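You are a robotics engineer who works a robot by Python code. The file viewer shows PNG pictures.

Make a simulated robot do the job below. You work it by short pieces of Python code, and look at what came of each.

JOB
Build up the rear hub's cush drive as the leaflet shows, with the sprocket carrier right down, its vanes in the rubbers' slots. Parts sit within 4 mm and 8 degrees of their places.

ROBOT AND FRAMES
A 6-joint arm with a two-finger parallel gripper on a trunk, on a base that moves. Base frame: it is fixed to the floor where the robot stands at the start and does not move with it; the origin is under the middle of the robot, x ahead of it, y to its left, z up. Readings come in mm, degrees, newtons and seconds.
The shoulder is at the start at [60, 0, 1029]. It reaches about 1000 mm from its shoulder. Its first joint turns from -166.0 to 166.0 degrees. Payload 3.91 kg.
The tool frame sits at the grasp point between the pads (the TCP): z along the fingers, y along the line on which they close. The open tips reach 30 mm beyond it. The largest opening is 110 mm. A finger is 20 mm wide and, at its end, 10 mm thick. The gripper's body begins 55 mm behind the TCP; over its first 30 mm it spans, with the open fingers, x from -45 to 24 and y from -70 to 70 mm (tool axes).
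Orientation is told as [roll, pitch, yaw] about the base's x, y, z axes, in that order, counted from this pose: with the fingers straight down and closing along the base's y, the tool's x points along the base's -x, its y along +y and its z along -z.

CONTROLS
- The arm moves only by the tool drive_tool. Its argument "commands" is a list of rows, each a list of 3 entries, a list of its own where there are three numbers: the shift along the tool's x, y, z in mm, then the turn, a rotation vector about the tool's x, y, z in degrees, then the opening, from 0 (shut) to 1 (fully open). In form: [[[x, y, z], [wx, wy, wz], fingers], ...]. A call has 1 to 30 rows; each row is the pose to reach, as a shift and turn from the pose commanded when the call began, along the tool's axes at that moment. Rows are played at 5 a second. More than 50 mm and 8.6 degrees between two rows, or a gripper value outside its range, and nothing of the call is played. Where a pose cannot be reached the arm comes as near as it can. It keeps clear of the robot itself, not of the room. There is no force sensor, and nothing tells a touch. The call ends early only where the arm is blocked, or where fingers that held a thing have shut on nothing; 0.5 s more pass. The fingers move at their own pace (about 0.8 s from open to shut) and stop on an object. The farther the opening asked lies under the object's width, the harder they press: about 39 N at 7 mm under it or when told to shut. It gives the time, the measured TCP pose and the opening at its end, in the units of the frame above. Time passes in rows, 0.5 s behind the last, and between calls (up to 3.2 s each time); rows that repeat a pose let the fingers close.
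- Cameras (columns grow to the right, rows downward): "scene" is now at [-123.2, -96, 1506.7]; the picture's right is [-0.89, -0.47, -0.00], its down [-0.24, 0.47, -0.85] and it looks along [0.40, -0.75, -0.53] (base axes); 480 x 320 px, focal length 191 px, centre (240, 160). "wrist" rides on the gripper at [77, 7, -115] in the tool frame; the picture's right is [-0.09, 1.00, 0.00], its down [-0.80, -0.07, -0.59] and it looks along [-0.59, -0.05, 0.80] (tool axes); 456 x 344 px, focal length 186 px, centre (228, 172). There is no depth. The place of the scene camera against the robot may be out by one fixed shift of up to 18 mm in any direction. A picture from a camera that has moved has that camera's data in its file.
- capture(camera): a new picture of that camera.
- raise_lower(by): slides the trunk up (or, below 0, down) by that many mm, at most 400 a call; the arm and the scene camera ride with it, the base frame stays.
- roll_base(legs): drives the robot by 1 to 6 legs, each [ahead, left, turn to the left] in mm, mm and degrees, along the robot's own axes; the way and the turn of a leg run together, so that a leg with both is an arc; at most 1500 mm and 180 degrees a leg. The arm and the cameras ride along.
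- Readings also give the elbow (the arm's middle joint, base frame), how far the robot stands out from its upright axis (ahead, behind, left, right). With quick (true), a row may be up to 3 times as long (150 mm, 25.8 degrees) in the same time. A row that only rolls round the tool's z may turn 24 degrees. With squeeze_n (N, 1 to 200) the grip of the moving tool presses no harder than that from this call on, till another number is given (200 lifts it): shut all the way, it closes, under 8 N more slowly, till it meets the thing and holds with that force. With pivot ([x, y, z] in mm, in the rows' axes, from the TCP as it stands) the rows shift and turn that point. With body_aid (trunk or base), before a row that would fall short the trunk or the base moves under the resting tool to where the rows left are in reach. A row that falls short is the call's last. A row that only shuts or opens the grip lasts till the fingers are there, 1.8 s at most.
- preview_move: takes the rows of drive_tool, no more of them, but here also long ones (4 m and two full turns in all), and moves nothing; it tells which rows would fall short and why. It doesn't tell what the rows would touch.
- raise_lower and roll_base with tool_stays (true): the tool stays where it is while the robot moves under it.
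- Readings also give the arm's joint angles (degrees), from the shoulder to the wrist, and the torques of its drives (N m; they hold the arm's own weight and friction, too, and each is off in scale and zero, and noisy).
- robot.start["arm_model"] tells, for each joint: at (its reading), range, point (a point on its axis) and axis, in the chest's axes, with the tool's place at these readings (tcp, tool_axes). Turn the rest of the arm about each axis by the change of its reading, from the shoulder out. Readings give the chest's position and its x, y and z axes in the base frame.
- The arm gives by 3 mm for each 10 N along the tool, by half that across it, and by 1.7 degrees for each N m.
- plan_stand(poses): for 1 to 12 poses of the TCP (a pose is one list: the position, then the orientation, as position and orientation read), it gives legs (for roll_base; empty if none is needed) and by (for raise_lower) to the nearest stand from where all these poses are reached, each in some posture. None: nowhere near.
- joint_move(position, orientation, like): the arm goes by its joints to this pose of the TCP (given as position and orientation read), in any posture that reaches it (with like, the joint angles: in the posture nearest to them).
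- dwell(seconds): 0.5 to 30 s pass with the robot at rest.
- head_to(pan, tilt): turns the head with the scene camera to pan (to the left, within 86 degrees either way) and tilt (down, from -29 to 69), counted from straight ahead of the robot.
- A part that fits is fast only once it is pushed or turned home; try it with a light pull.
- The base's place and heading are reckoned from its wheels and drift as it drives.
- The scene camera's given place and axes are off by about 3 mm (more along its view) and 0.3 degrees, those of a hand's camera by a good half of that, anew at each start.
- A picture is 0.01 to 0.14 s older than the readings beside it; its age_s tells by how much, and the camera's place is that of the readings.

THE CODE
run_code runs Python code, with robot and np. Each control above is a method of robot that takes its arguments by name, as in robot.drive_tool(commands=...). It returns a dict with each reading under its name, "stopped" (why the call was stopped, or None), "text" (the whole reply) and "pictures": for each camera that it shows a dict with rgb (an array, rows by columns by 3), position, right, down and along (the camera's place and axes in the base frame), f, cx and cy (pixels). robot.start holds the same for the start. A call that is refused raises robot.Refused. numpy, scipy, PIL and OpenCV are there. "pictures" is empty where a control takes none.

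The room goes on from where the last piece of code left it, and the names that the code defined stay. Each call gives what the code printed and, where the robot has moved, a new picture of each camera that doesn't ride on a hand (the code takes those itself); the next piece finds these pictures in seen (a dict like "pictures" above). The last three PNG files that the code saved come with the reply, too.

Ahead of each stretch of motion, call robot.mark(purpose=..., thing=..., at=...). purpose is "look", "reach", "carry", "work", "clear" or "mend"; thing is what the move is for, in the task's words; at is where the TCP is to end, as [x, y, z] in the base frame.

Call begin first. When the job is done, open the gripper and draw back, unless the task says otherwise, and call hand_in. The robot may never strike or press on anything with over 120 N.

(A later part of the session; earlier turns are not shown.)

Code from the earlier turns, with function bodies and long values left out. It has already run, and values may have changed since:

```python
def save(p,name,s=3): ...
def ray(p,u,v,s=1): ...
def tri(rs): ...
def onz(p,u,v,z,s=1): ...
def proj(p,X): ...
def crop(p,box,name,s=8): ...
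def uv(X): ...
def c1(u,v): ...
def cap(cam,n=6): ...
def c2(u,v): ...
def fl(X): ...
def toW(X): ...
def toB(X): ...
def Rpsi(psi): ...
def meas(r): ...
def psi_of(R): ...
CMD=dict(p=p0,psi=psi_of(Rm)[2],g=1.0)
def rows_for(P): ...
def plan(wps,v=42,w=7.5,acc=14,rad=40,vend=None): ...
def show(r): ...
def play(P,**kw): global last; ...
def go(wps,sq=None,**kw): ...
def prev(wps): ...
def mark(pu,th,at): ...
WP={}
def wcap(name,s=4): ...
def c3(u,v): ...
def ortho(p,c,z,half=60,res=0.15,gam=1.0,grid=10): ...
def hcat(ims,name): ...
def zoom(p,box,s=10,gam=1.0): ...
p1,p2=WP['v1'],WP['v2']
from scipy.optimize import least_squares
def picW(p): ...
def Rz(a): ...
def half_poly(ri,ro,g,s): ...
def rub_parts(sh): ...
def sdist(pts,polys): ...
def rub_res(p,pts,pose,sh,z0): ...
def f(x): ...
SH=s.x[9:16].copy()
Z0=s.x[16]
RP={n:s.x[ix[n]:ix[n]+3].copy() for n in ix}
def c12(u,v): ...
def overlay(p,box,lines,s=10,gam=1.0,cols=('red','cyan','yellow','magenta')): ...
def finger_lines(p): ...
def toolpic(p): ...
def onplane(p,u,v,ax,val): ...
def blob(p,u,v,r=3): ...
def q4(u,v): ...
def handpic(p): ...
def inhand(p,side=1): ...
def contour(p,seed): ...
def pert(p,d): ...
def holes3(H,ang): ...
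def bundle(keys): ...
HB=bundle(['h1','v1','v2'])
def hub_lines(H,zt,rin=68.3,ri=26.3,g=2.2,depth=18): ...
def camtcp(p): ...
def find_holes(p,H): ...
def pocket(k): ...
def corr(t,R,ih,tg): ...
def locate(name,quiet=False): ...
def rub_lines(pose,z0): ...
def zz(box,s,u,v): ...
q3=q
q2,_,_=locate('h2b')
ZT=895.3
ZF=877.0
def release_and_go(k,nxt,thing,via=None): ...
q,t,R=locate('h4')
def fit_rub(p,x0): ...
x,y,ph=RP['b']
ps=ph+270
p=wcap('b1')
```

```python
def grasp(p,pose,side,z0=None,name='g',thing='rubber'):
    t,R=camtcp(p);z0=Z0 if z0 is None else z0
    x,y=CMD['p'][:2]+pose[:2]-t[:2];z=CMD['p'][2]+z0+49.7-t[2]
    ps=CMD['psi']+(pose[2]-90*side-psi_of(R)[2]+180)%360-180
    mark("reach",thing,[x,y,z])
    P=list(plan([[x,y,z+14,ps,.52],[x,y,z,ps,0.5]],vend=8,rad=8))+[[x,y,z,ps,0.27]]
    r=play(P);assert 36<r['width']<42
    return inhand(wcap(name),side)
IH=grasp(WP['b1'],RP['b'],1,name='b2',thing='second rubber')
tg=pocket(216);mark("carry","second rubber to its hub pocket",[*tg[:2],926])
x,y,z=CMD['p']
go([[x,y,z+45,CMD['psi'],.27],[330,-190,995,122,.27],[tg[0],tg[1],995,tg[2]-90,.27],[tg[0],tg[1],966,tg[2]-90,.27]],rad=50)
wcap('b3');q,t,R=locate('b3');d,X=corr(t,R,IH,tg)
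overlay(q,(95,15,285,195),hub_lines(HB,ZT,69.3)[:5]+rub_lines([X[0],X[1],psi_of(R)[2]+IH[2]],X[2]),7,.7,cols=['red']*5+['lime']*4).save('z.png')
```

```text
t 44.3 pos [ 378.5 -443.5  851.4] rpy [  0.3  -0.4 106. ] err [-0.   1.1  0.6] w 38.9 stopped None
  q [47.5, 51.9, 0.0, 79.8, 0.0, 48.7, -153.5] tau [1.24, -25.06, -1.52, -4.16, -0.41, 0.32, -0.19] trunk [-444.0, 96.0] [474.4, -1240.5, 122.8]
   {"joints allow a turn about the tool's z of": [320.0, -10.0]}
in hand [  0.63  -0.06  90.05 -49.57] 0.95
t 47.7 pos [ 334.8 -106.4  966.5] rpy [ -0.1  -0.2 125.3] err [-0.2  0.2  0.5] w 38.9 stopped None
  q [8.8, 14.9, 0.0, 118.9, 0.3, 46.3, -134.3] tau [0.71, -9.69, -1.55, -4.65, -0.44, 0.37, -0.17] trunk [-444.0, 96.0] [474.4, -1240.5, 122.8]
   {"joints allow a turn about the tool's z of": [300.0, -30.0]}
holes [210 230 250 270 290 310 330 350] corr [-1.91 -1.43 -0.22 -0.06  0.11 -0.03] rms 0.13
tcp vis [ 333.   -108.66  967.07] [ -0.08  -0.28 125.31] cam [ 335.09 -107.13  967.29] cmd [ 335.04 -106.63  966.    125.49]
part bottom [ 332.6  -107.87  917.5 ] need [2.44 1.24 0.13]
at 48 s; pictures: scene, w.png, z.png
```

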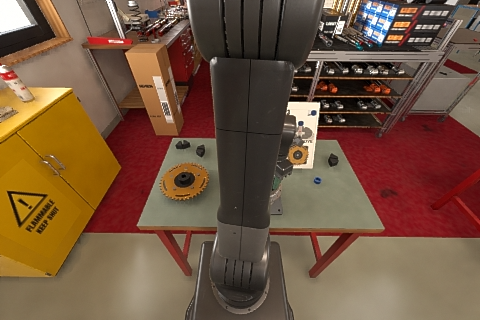

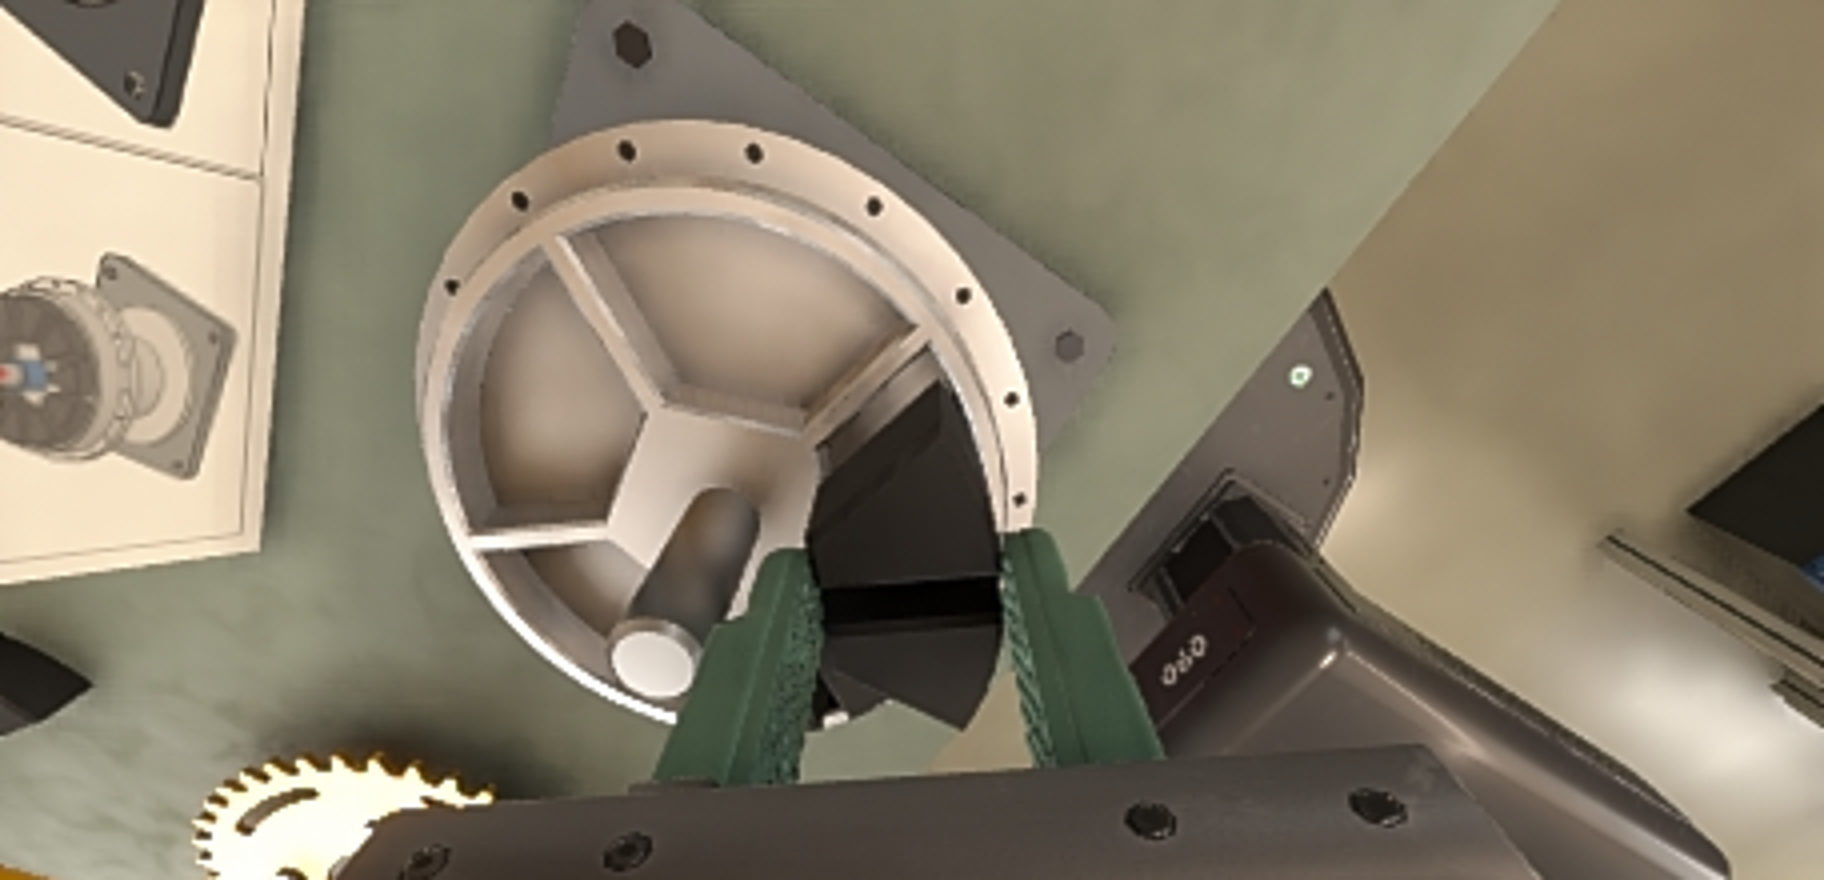

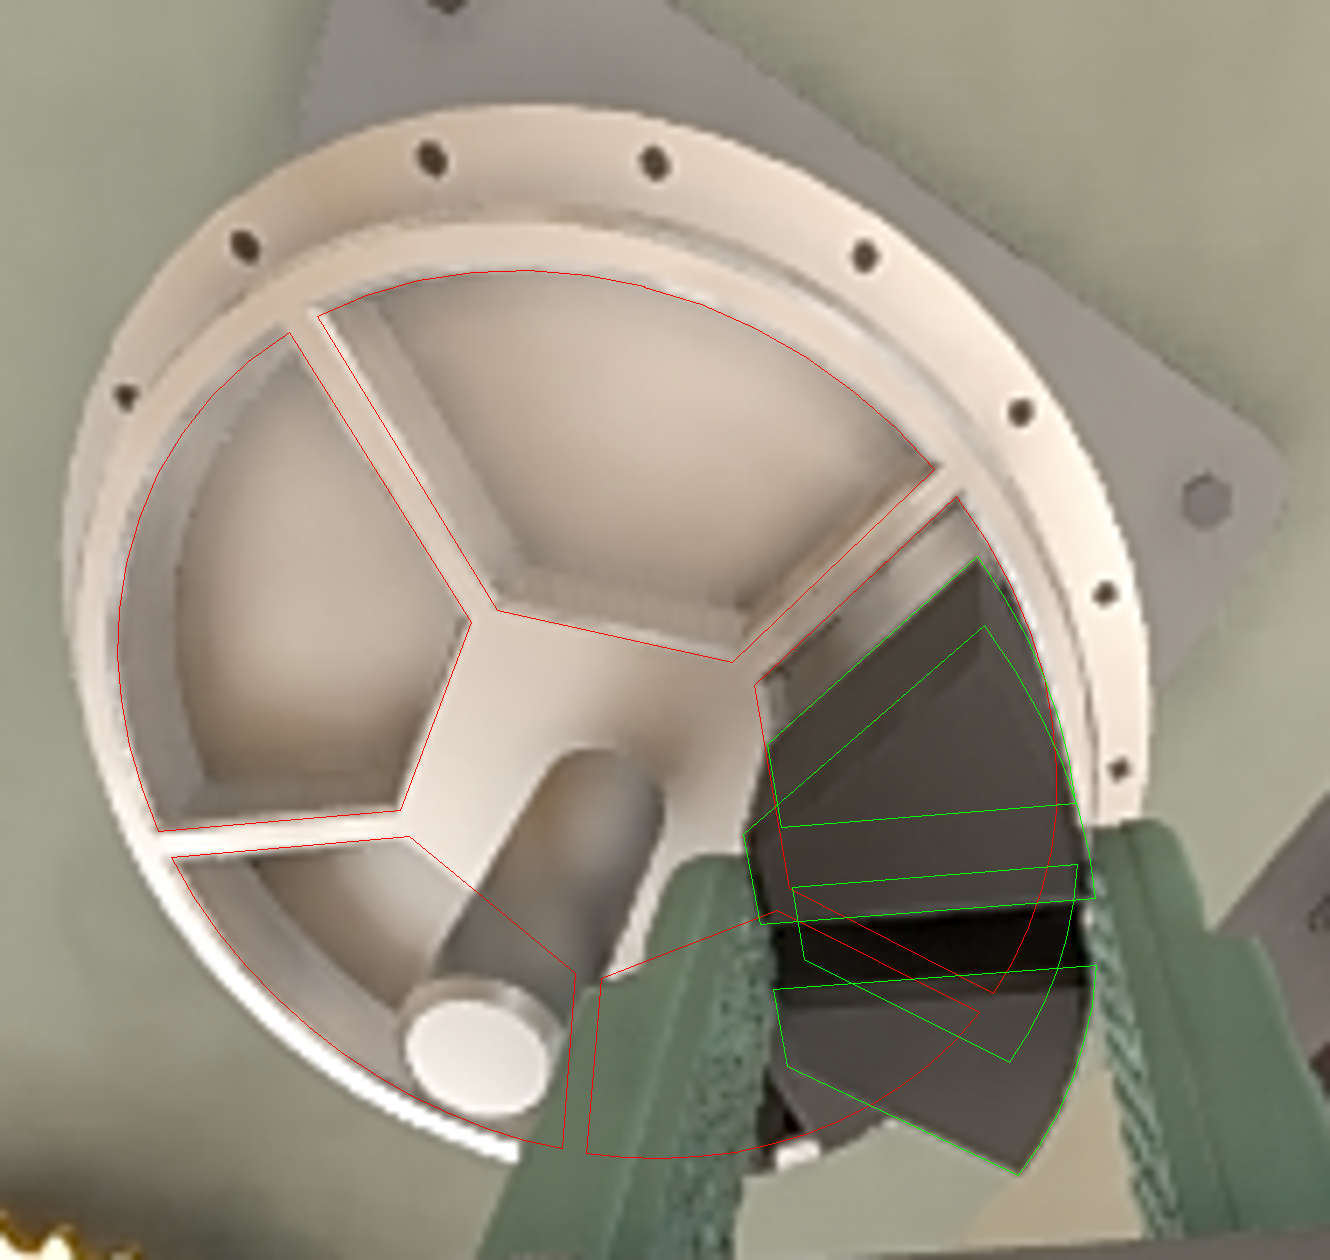

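```python
def seat(tg,IH,d,X,name):
    x,y,z,ps=CMD['p'][0]+d[0],CMD['p'][1]+d[1],CMD['p'][2]+ZT+4-X[2],CMD['psi']+d[2];z1=CMD['p'][2]
    if np.hypot(*d[:2])>0.8:
        play([[x,y,z1+(z-z1)*.5,ps,.27],[x,y,z,ps,.27]])
        wcap(name+'a');q,t,R=locate(name+'a');d,X=corr(t,R,IH,tg)
        assert np.hypot(*d[:2])<2
    x,y,z,ps=CMD['p'][0]+.7*d[0],CMD['p'][1]+.7*d[1],CMD['p'][2]+ZF-X[2],CMD['psi']+.7*d[2];z1=CMD['p'][2]
    n=int(np.ceil((z1-z+2)/6.5))
    play([[x,y,zz_,ps,.27] for zz_ in np.linspace(z1,z-2.5,n+1)[1:]])
    wcap(name+'b');q,t,R=locate(name+'b');d,X=corr(t,R,IH,tg)
    overlay(q,(75,15,385,200),hub_lines(HB,ZT,69.3)[:5]+rub_lines(tg,ZF)[1::2],6,.7,cols=['red']*5+['lime']*4).save('w.png')
    return X
X=seat(tg,IH,d,X,'b4')
```

```text
t 48.5 pos [ 337.4 -106.5  948.5] rpy [  0.   -0.3 125.8] err [-0.1 -1.1  0.7] w 38.9 stopped None
  q [8.5, 17.9, 0.0, 119.8, 0.4, 42.5, -134.6] tau [0.26, -11.73, -1.48, -3.94, -0.45, 0.29, -0.09] trunk [-444.0, 96.0] [474.4, -1240.5, 122.8]
   {"joints allow a turn about the tool's z of": [300.0, -30.0]}
holes [230 250 270 290 310 330 350] corr [-1.15 -1.6   1.03 -0.05  0.05  0.08] rms 0.19
tcp vis [ 335.67 -107.72  948.5 ] [  0.03  -0.35 125.79] cam [ 337.   -105.97  947.5 ] cmd [ 337.48 -105.4   947.8   125.62]
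part bottom [ 335.16 -106.94  898.94] need [-0.11  0.31 -0.34]
t 49.5 pos [ 334.9 -104.7  927.4] rpy [  0.1  -0.6 125.5] err [-2.5  0.5  4. ] w 38.9 stopped None
  q [8.5, 21.4, 0.0, 120.9, 0.5, 38.2, -134.3] tau [0.66, -8.28, -1.26, -2.82, 0.16, -0.48, -0.1] trunk [-444.0, 96.0] [474.4, -1240.4, 122.8]
   {"joints allow a turn about the tool's z of": [300.0, -40.0]}
holes [230 250 270 290 310 330 350] corr [-2.53 -1.57  1.54 -0.04  0.02  0.09] rms 0.36
tcp vis [ 334.63 -107.52  927.66] [  0.21  -0.55 125.45] cam [ 337.32 -105.81  926.16] cmd [ 337.4  -105.18  923.36  125.38]
part bottom [ 333.89 -106.69  878.1 ] need [ 1.15  0.06 -0.01]
at 50 s; pictures: scene, w.png
```

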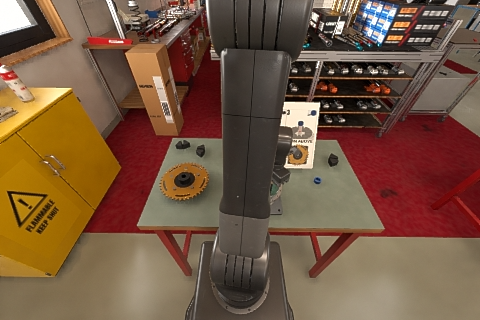

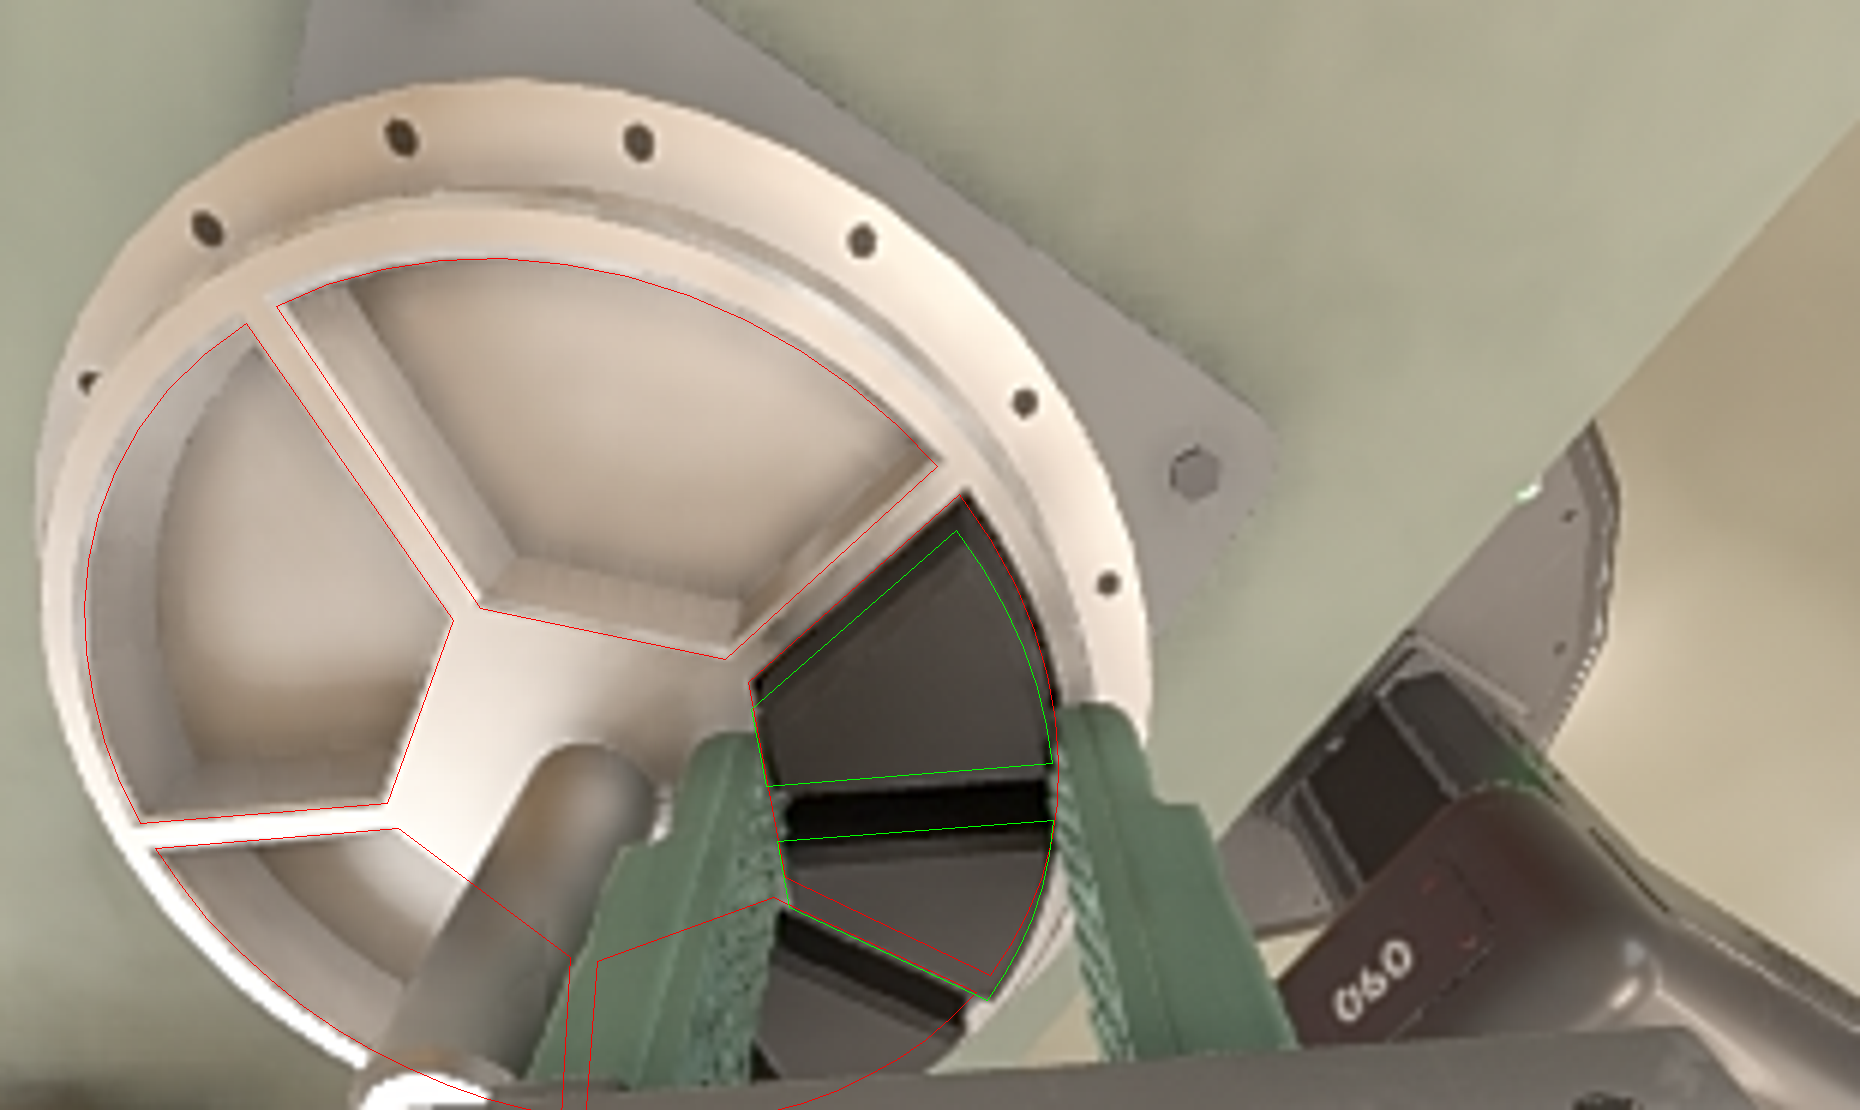

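```python
print('leaflet corner',onz(p1,751,673,803,4).round(0),onz(WP['b1'],400,682,803,4).round(0))
ZF=877.5
def release(k):
    x,y,z=CMD['p'];ps=CMD['psi'];a=np.radians(HB[3]+k);o=np.array([np.cos(a),np.sin(a)])
    x1,y1=np.array([x,y])+0.7*o;x2,y2=np.array([x,y])+3*o
    mark("clear","seated rubber",[x2,y2,1003])
    play([[x,y,z+3,ps,.41],[x,y,z+3,ps,.41],[x1,y1,z+3.5,ps,.41],[x1,y1,z+8,ps,.41],[x1,y1,z+22,ps,.41],[x2,y2,z+50,ps,.41],[x2,y2,1003,ps,.41]])
release(216);wcap('b5')
x,y,ph=RP['a'];ps=ph-90
mark("reach","third rubber",[x,y,851])
go([[470,-420,985,15,.55],[x,y,915,ps,.58],[x,y,885,ps,.58]],v=46,w=8.3,rad=70)
p=wcap('a1');RP['a']=fit_rub(p,RP['a'])
```

```text
leaflet corner [ 531. -343.  803.] [ 531. -347.  803.]
t 51.4 pos [ 333.9 -106.4 1004.2] rpy [ -0.1   0.  125.4] err [-1.1  0.5  1.2] w 45.0 stopped None
  q [8.7, 9.9, 0.0, 116.0, -0.1, 53.9, -134.1] tau [1.0, -8.61, -1.36, -5.5, -0.46, 0.25, -0.19] trunk [-444.0, 96.0] [474.4, -1240.5, 122.8]
   {"joints allow a turn about the tool's z of": [300.0, -30.0]}
t 56.3 pos [ 574.6 -454.4  885.8] rpy [  0.1   0.  -14.6] err [0.3 0.1 0.8] w 61.9 stopped None
  q [36.0, 63.5, 0.0, 47.1, 0.1, 69.3, -21.4] tau [0.52, -30.24, -1.51, -6.45, -0.59, 0.27, -0.13] trunk [-444.0, 96.0] [474.4, -1240.5, 122.8]
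   {"joints allow a turn about the tool's z of": [190.0, -150.0]}
rubber [ 573.76 -455.07   75.23] 0.08 free z [ 573.59 -454.95   75.21  801.43] 0.09 cam tcp [ 576.  -454.3  885.1] cmd [ 574.3 -454.5  885.   -15. ]
at 56 s; pictures: scene, w.png
```

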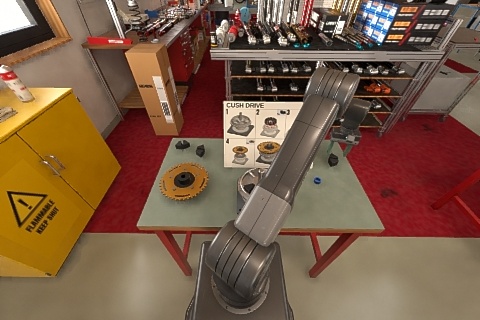

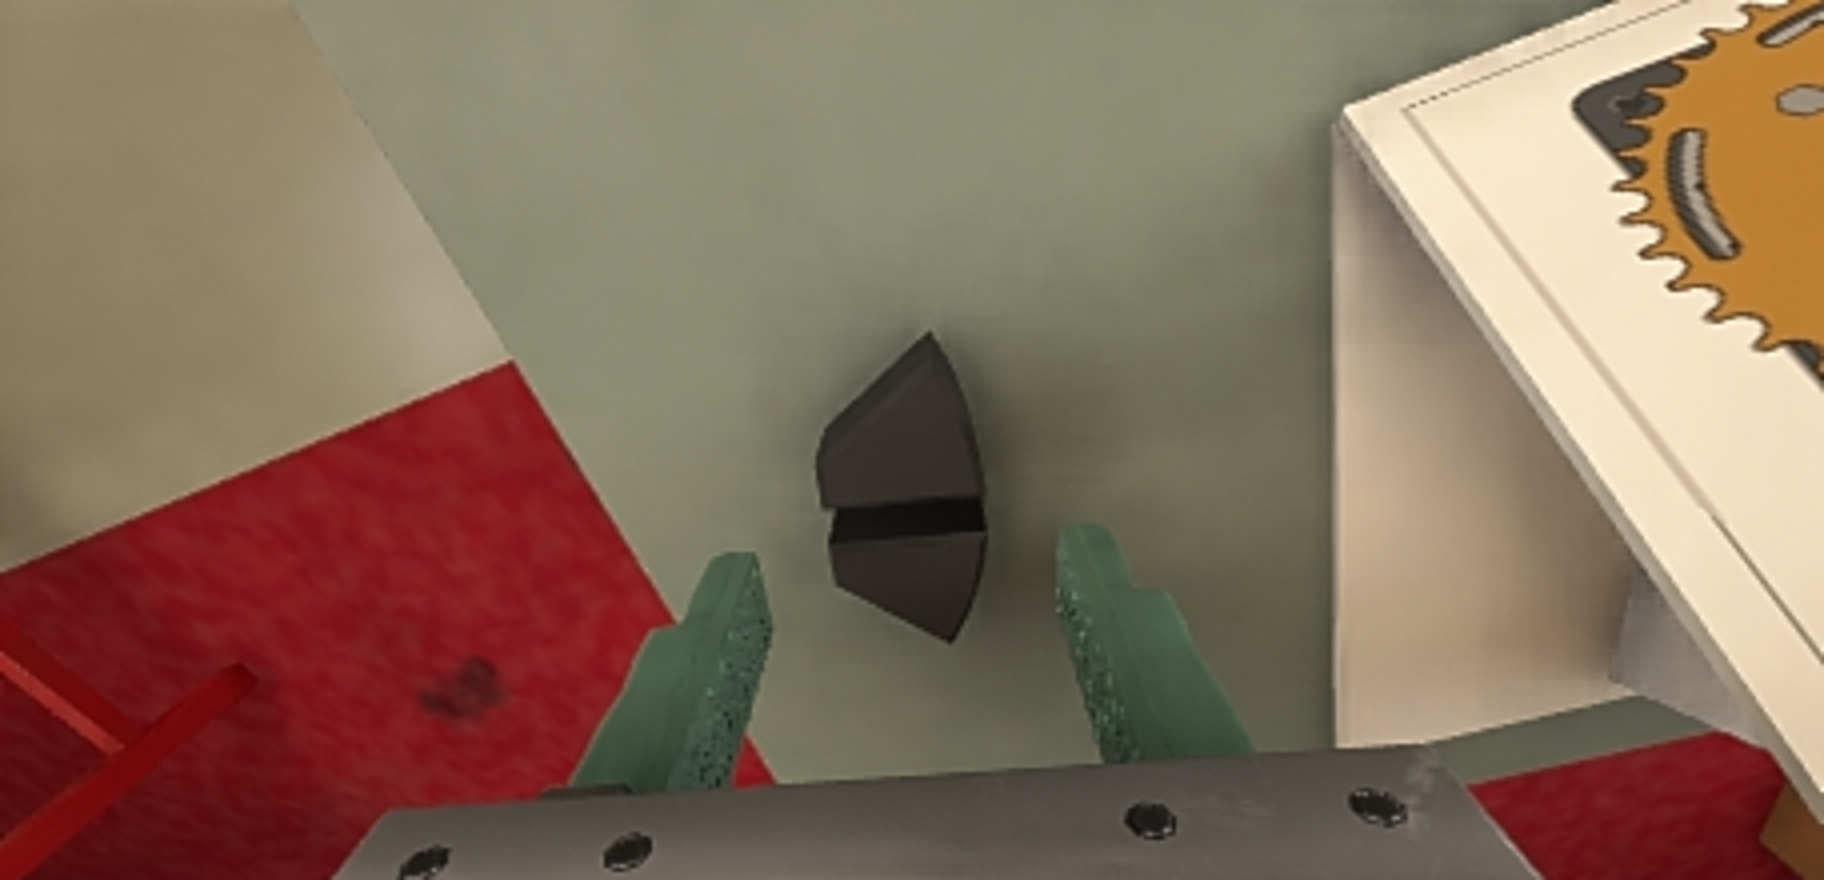

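```python
IH=grasp(WP['a1'],RP['a'],1,z0=801.2,name='a2',thing='third rubber')
tg=pocket(72);mark("carry","third rubber to its hub pocket",[*tg[:2],927])
x,y,z=CMD['p'];o=np.array([1.0,2.0])
go([[x,y,z+50,CMD['psi'],.27],[470,-370,1000,-16,.27],[415,-150,1032,-17,.27],[*(tg[:2]+o),1032,tg[2]-90,.27],[*(tg[:2]+o),966,tg[2]-90,.27]],rad=40,v=46)
wcap('a3');q,t,R=locate('a3');d,X=corr(t,R,IH,tg)
overlay(q,(75,15,385,200),hub_lines(HB,ZT,69.3)[:5]+rub_lines([X[0],X[1],psi_of(R)[2]+IH[2]],X[2]),6,.7,cols=['red']*5+['lime']*4).save('w.png')
```

```text
t 58.0 pos [ 573.8 -454.1  850.9] rpy [  0.2   0.3 -15. ] err [1.7 1.1 0.1] w 38.9 stopped None
  q [36.2, 66.0, 0.0, 47.9, 0.1, 66.3, -21.1] tau [0.64, -30.65, -1.24, -6.54, -0.56, 0.39, -0.17] trunk [-444.0, 96.0] [474.4, -1240.5, 122.8]
   {"joints allow a turn about the tool's z of": [190.0, -150.0]}
in hand [  0.65  -0.13  90.58 -49.65] 0.33
t 62.4 pos [389.4 -33.  967. ] rpy [ -0.1   0.  -18.2] err [-0.6 -1.3  1. ] w 38.9 stopped None
  q [-5.7, 18.9, 0.0, 113.6, -0.1, 47.7, 24.0] tau [0.26, -11.35, -1.45, -4.98, -0.4, 0.25, -0.14] trunk [-444.0, 96.0] [474.4, -1240.5, 122.8]
   {"joints allow a turn about the tool's z of": [140.0, -190.0]}
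holes [ 70  90 110 130 150 170 190 210] corr [-0.57 -2.89  0.98 -0.06  0.01  0.04] rms 0.05
tcp vis [389.17 -35.74 967.36] [ -0.23   0.11 -18.19] cam [389.74 -32.77 966.36] cmd [390.02 -31.71 966.   -18.51]
part bottom [389.59 -36.22 917.7 ] need [-0.56  2.51 -0.9 ]
at 62 s; pictures: scene, w.png
```

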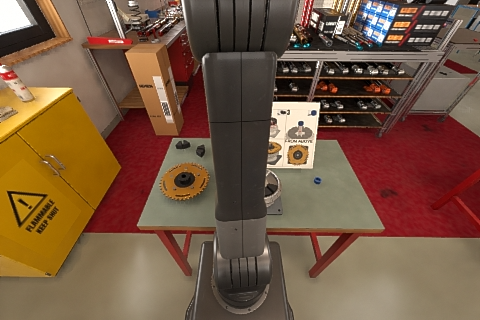

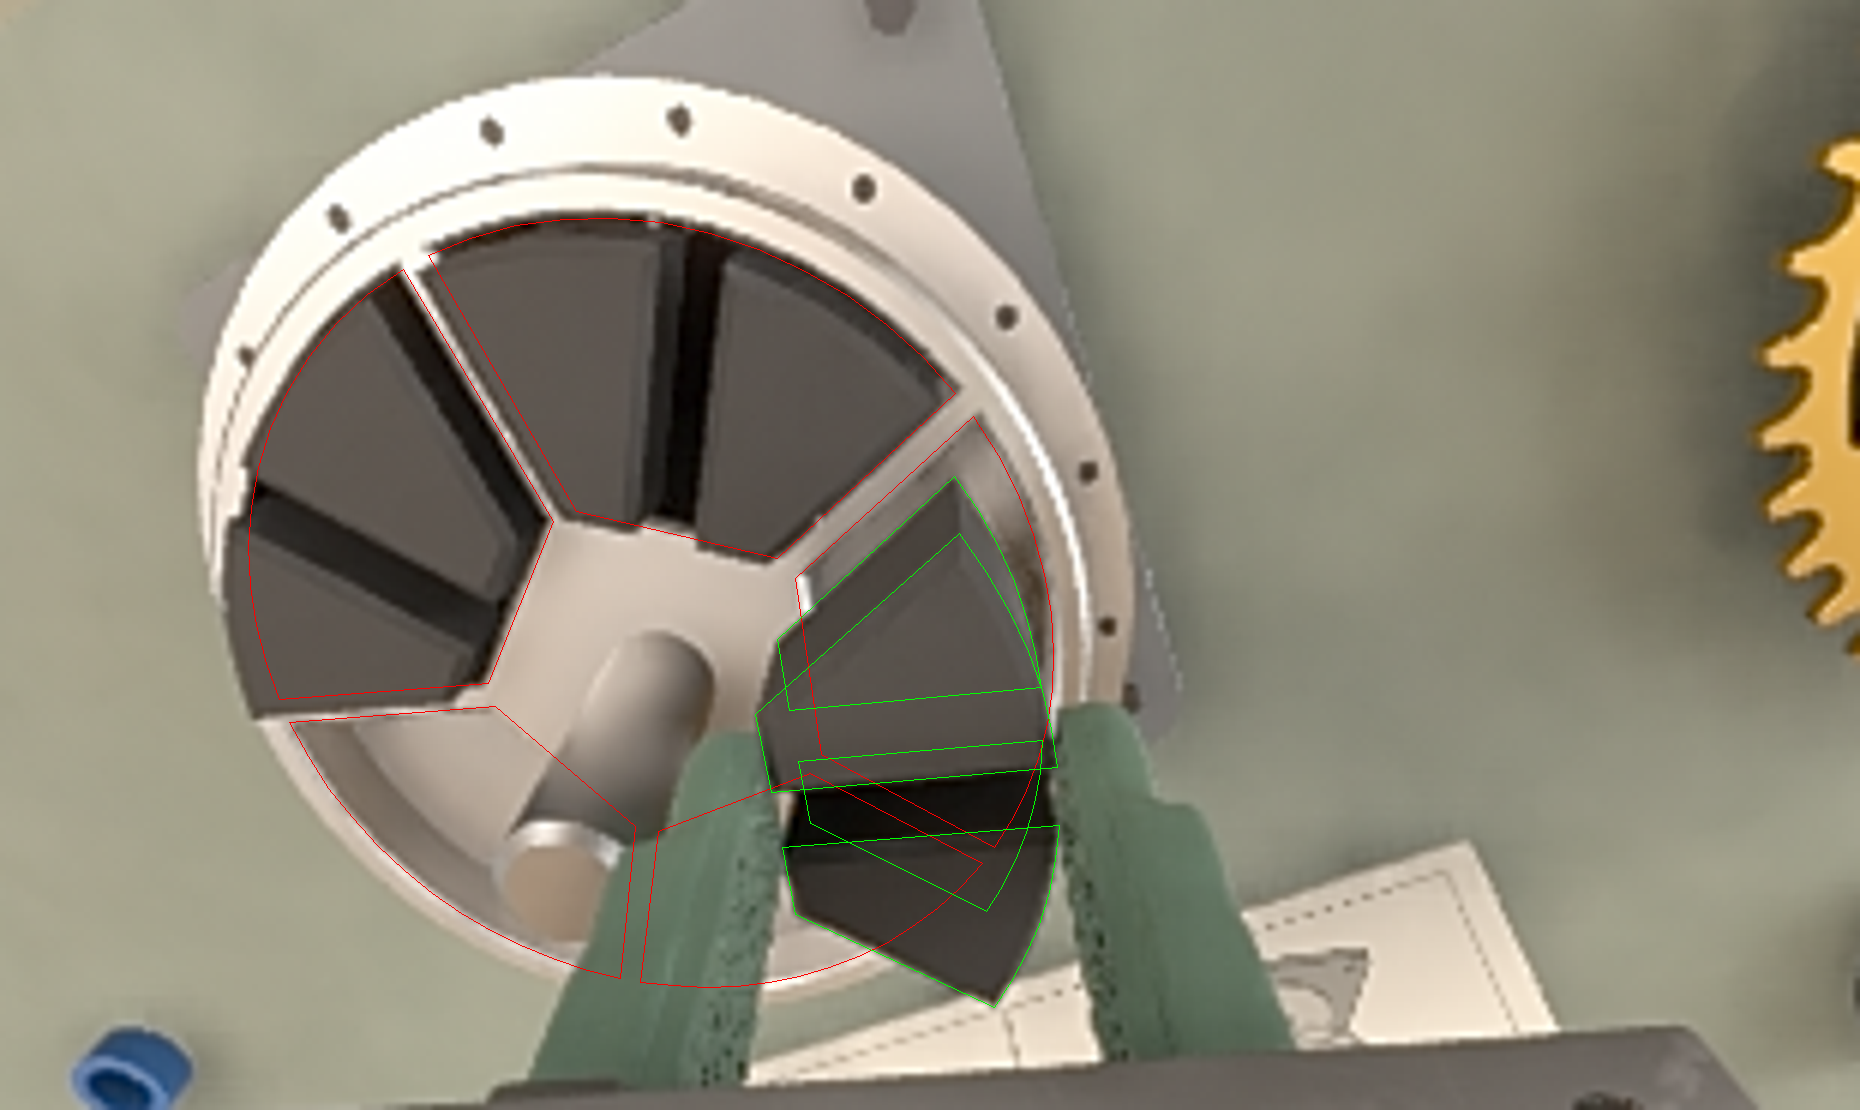

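```python
X=seat(tg,IH,d,X,'a4')
zoom(WP['a4b'],(330,0,456,220),6,.6).save('z.png')
```

```text
t 63.2 pos [389.1 -30.  947.9] rpy [ -0.3   0.2 -19.2] err [-0.4 -0.8  0.3] w 38.9 stopped None
  q [-6.1, 21.3, 0.0, 114.8, -0.1, 44.1, 25.4] tau [1.14, -12.31, -1.33, -4.54, -0.4, 0.3, -0.16] trunk [-444.0, 96.0] [474.4, -1240.5, 122.8]
   {"joints allow a turn about the tool's z of": [140.0, -190.0]}
holes [ 70  90 110 130 150 170 190 210] corr [-0.26 -3.61  0.17  0.01 -0.01 -0.01] rms 0.12
tcp vis [388.61 -33.49 948.88] [ -0.15   0.16 -19.18] cam [388.85 -29.89 948.69] cmd [389.46 -29.19 947.6  -19.4 ]
part bottom [389.01 -33.9  899.22] need [0.01 0.2  0.09]
t 64.3 pos [388.8 -28.2 926. ] rpy [ -0.1   0.2 -19.1] err [-0.7  0.8  2.6] w 38.9 stopped None
  q [-6.2, 24.5, 0.0, 115.9, 0.0, 39.7, 25.3] tau [0.75, -10.36, -1.24, -2.87, 0.0, 0.03, -0.15] trunk [-444.0, 96.0] [474.4, -1240.5, 122.8]
   {"joints allow a turn about the tool's z of": [140.0, -190.0]}
holes [ 90 110 130 150 170 190 210] corr [-0.38 -2.11  1.42  0.    0.01  0.06] rms 0.33
tcp vis [388.89 -32.5  926.84] [ -0.15   0.15 -19.11] cam [389.25 -30.47 925.43] cmd [389.47 -29.05 923.38 -19.34]
part bottom [389.29 -32.91 877.18] need [-0.27 -0.79  0.02]
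at 64 s; pictures: scene, w.png, z.png
```

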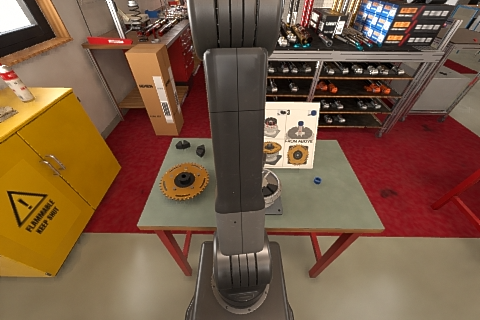

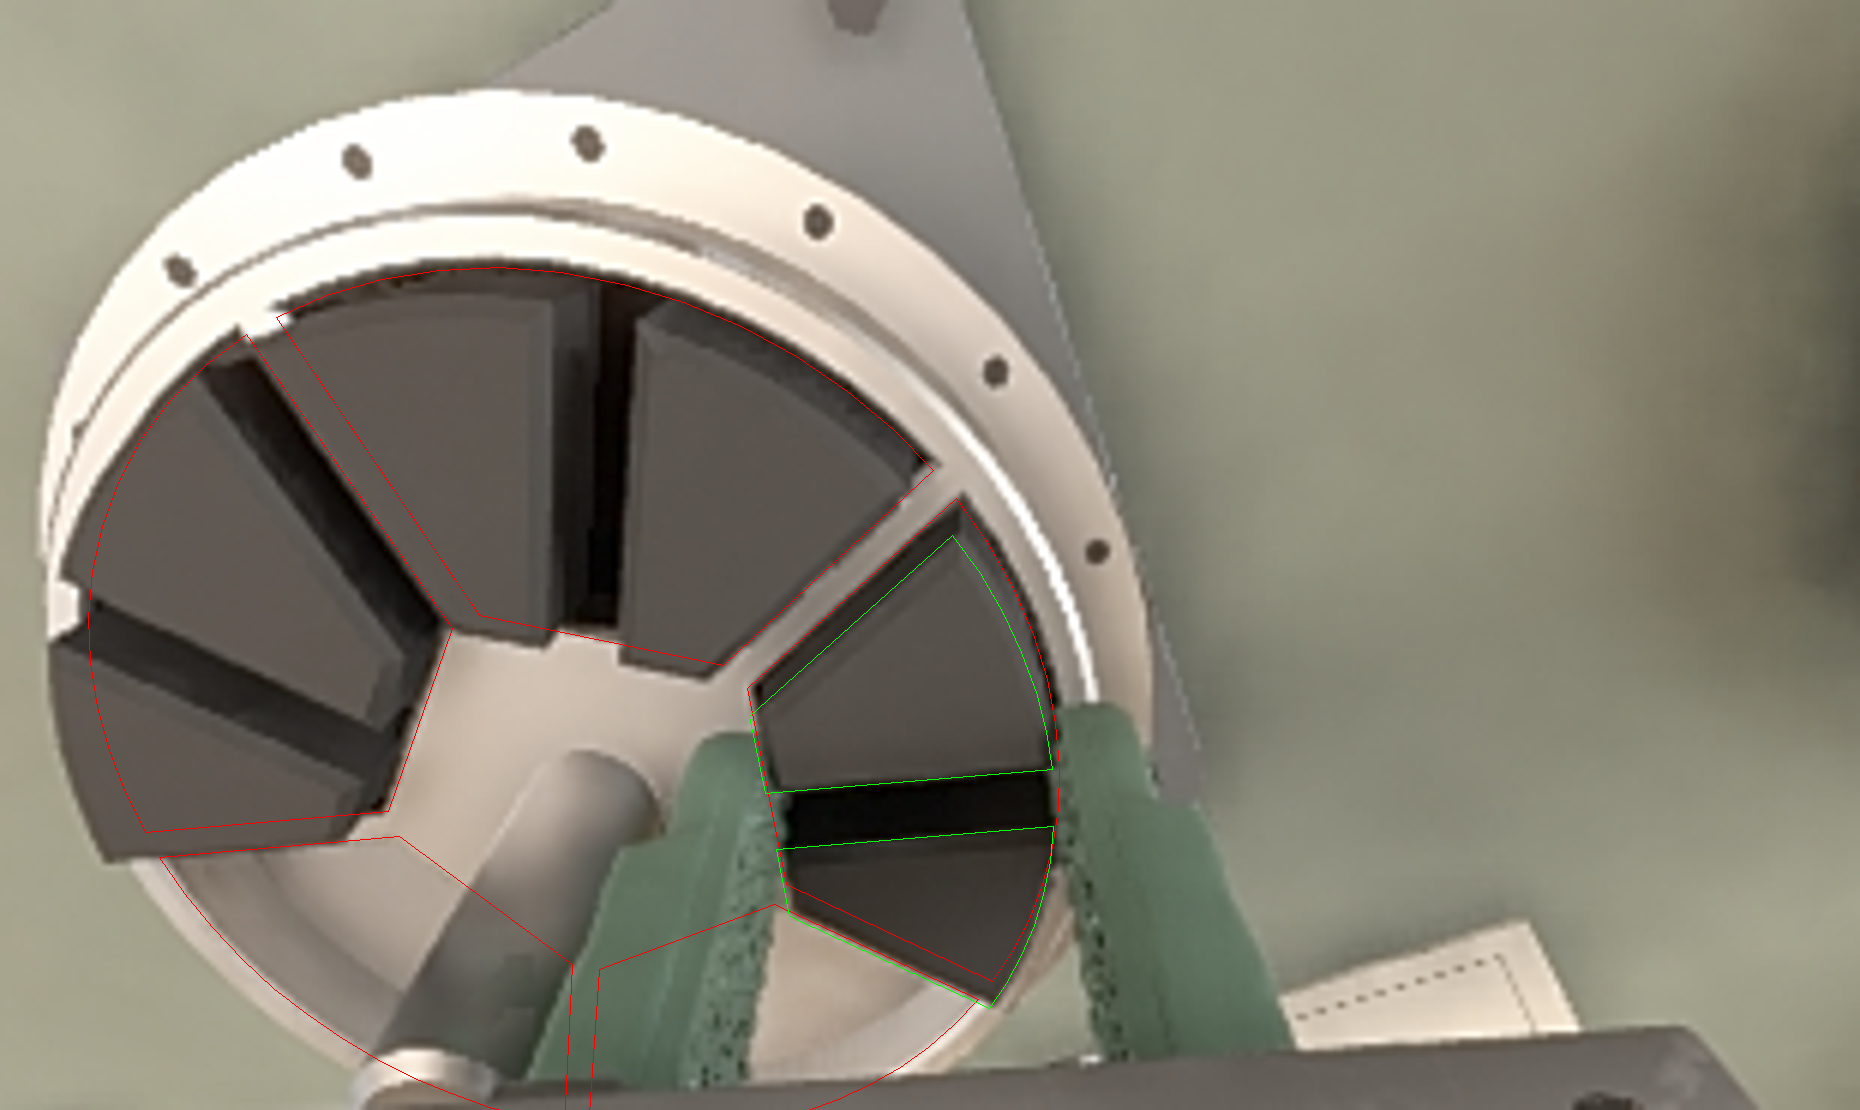

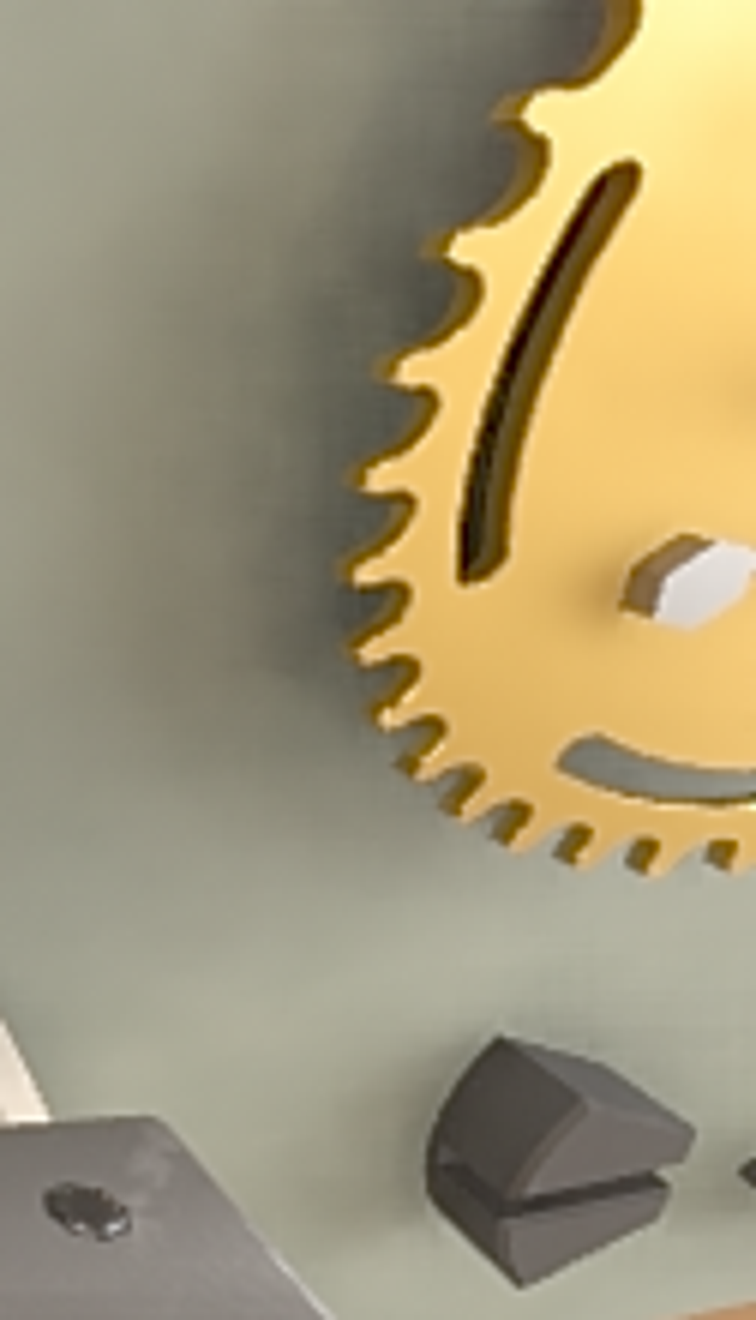

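```python
release(72);p=wcap('a5');q,t,R=locate('a5')
RP['d']=fit_rub(WP['a4b'],[638,205,-100])
print(onz(WP['a3'],*zz((75,15),6,1470,840),803))
```

```text
t 66.2 pos [ 389.7  -25.1 1004.9] rpy [  0.1  -0.1 -19.2] err [-0.7  1.1  1.9] w 44.9 stopped None
  q [-6.7, 14.3, 0.0, 111.0, 0.0, 54.5, 25.9] tau [0.59, -10.47, -1.38, -5.43, -0.45, 0.26, -0.17] trunk [-444.0, 96.0] [474.4, -1240.5, 122.8]
   {"joints allow a turn about the tool's z of": [140.0, -190.0]}
holes [ 30  50  70  90 110 130 150 170 190 210] corr [-0.25 -2.14  0.53 -0.1   0.05 -0.11] rms 0.16
tcp vis [ 389.98  -29.9  1004.07] [  0.01  -0.18 -19.2 ] cam [ 390.38  -27.42 1003.54] cmd [ 390.42  -26.21 1003.    -19.34]
Traceback (most recent call last):
  File "code35", line 3, in <module>
    RP['d']=fit_rub(WP['a4b'],[638,205,-100])
            ~~~~~~~^^^^^^^^^^^^^^^^^^^^^^^^^^
  File "code29", line 3, in fit_rub
    a=np.radians(x0[2]+90);c=contour(p,[x0[0]+12*np.cos(a),x0[1]+12*np.sin(a),825])
                             ~~~~~~~^^^^^^^^^^^^^^^^^^^^^^^^^^^^^^^^^^^^^^^^^^^^^^^
  File "code23", line 6, in contour
    return _contour(q,seed)
  File "code16", line 30, in contour
    lab,n=ndi.label(m);l=lab[v*k,u*k];assert l>0
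                                             ^^^
AssertionError
at 66 s; pictures: scene, w.png
```

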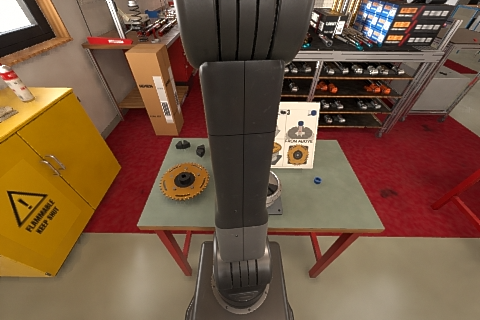

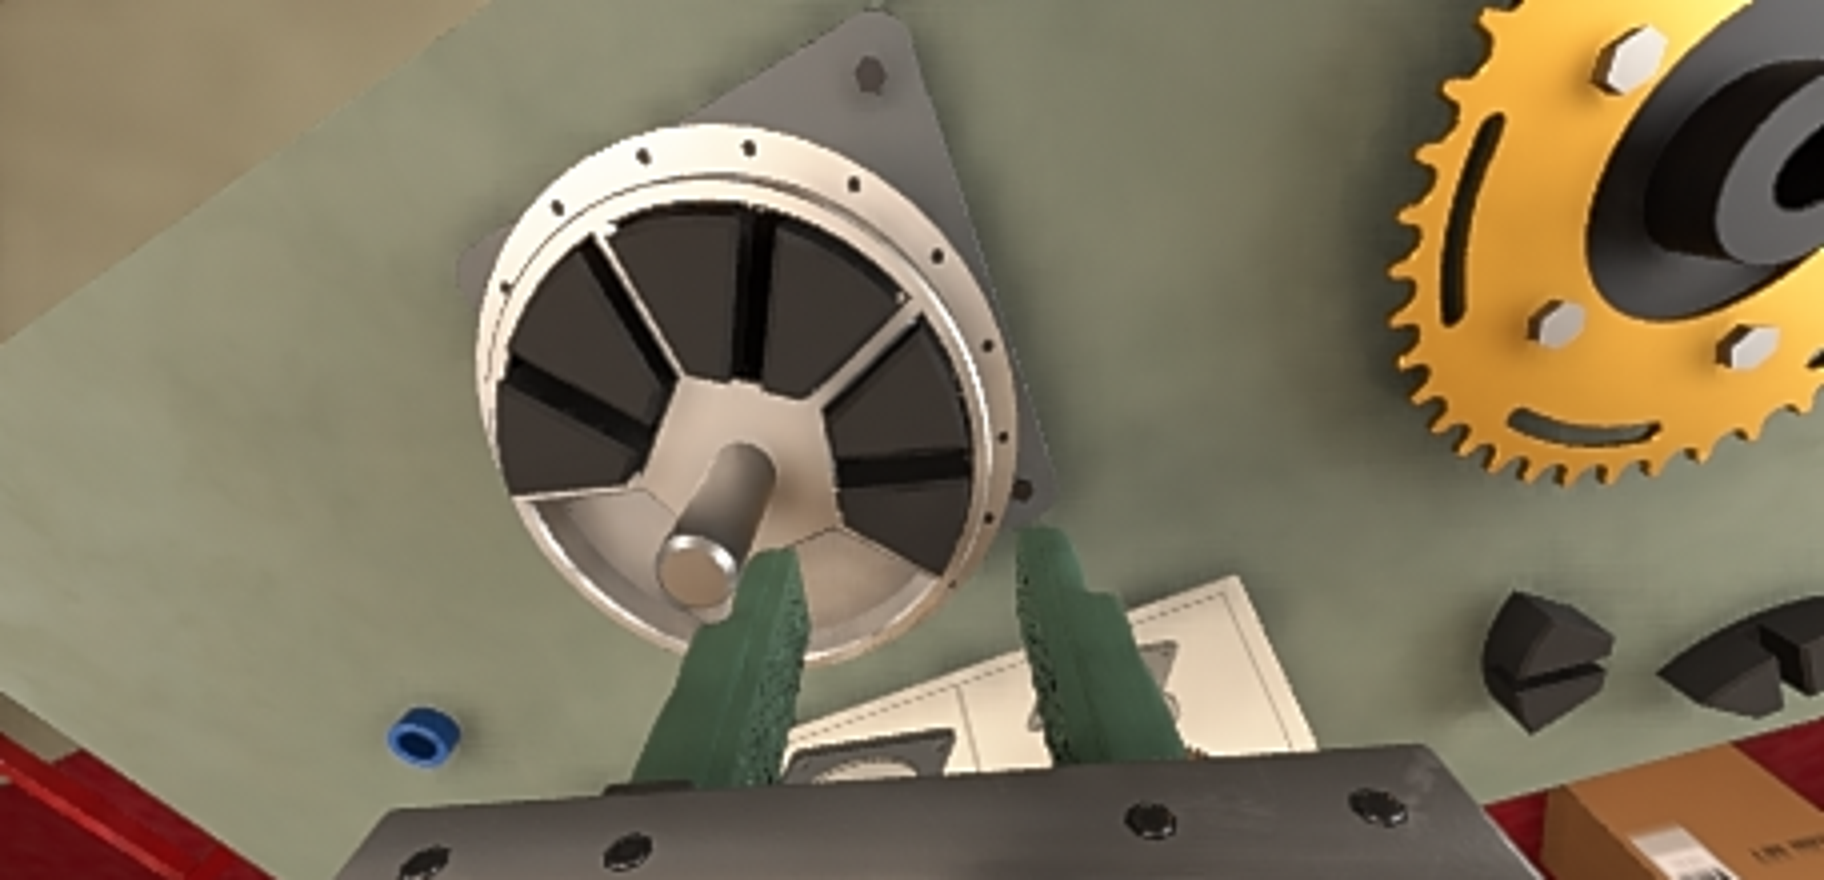

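```python
p=WP['a5']
print(onz(p,1555,675,828,4),onz(p,1790,660,828,4),'leaflet',onz(p,1238,576,803,4))
RP['d']=fit_rub(p,[*onz(p,1555,675,828,4)[:2],-100])
ortho(p,(660,250),828,110,.25,gam=.7).save('o.png')
x,y,ph=RP['d']
prev([[470,210,1000,-15,.55],[x,y,885,ph+90,.58],[x,y,851,ph+90,.58],[690,310,851,-70,.58]])
```

```text
[636.02714673 201.7517327  828.        ] [671.98415217 303.0349181  828.        ] leaflet [536.42175565  77.53700604 803.        ]
rubber [637.54 204.67 -93.79] 0.1 free z [639.87 206.27 -94.19 798.65] 0.08 cam tcp [ 390.4  -27.4 1003.5] cmd [ 390.4  -26.2 1003.   -19.3]
every row is in reach
at 66 s; pictures: scene, o.png
```

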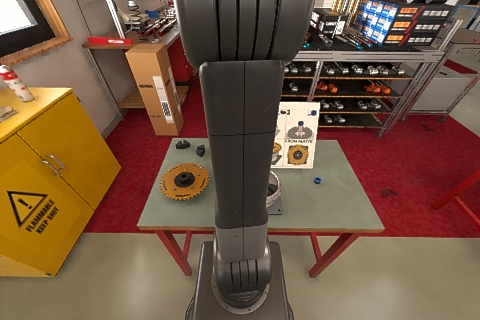

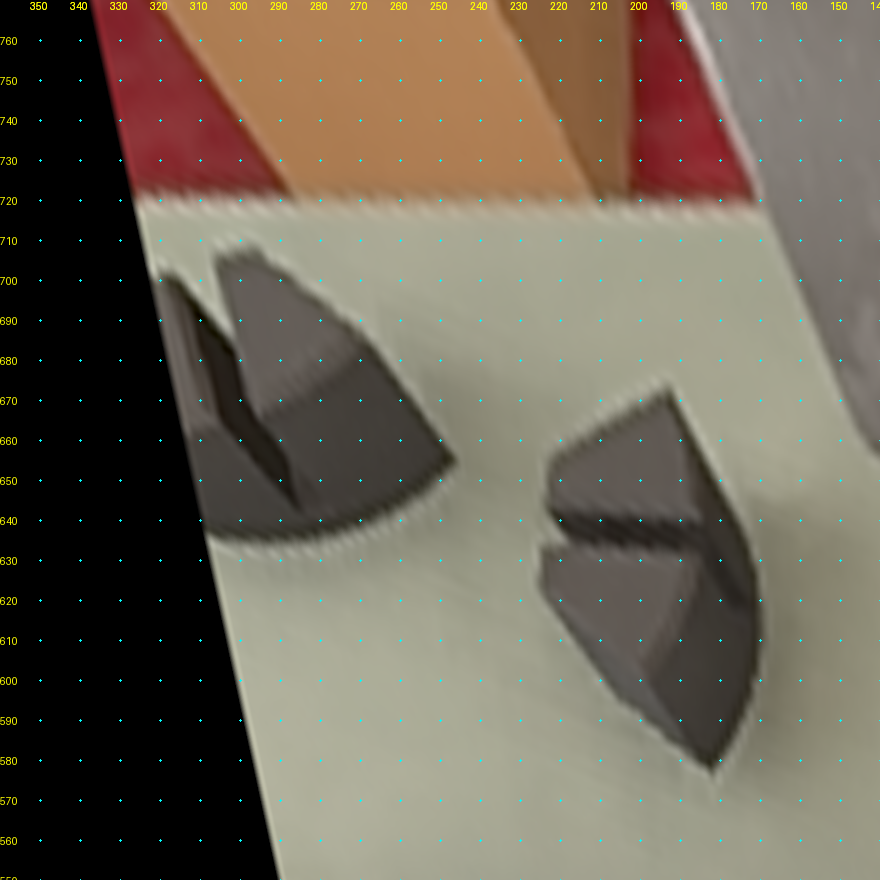

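```python
RP['e']=np.array([685,308,-165.])
x,y,ph=RP['d'];ps=ph+90
mark("reach","fourth rubber",[x,y,851])
go([[520,185,990,-10,.55],[x,y,915,ps,.58],[x,y,885,ps,.58]],v=46,rad=70)
p=wcap('d1');RP['d']=fit_rub(p,RP['d']);RP['e']=fit_rub(p,RP['e'])
```

```text
t 69.5 pos [637.5 206.5 887.1] rpy [ 0.1  0.1 -3.8] err [-0.   1.8  2.1] w 61.7 stopped None
  q [-25.6, 54.5, 0.0, 65.9, 0.2, 59.4, 29.5] tau [1.03, -26.87, -1.61, -5.54, -0.49, 0.45, -0.14] trunk [-444.0, 96.0] [474.4, -1240.5, 122.8]
   {"joints allow a turn about the tool's z of": [140.0, -200.0]}
rubber [636.75 201.77 -94.62] 0.11 free z [636.43 201.79 -94.53 801.75] 0.08 cam tcp [636.7 204.  887.1] cmd [637.5 204.7 885.   -3.8]
rubber [ 684.12  303.52 -163.88] 0.12 free z [ 684.03  303.42 -163.84  801.14] 0.13 cam tcp [636.7 204.  887.1] cmd [637.5 204.7 885.   -3.8]
at 70 s; pictures: scene, w.png
```

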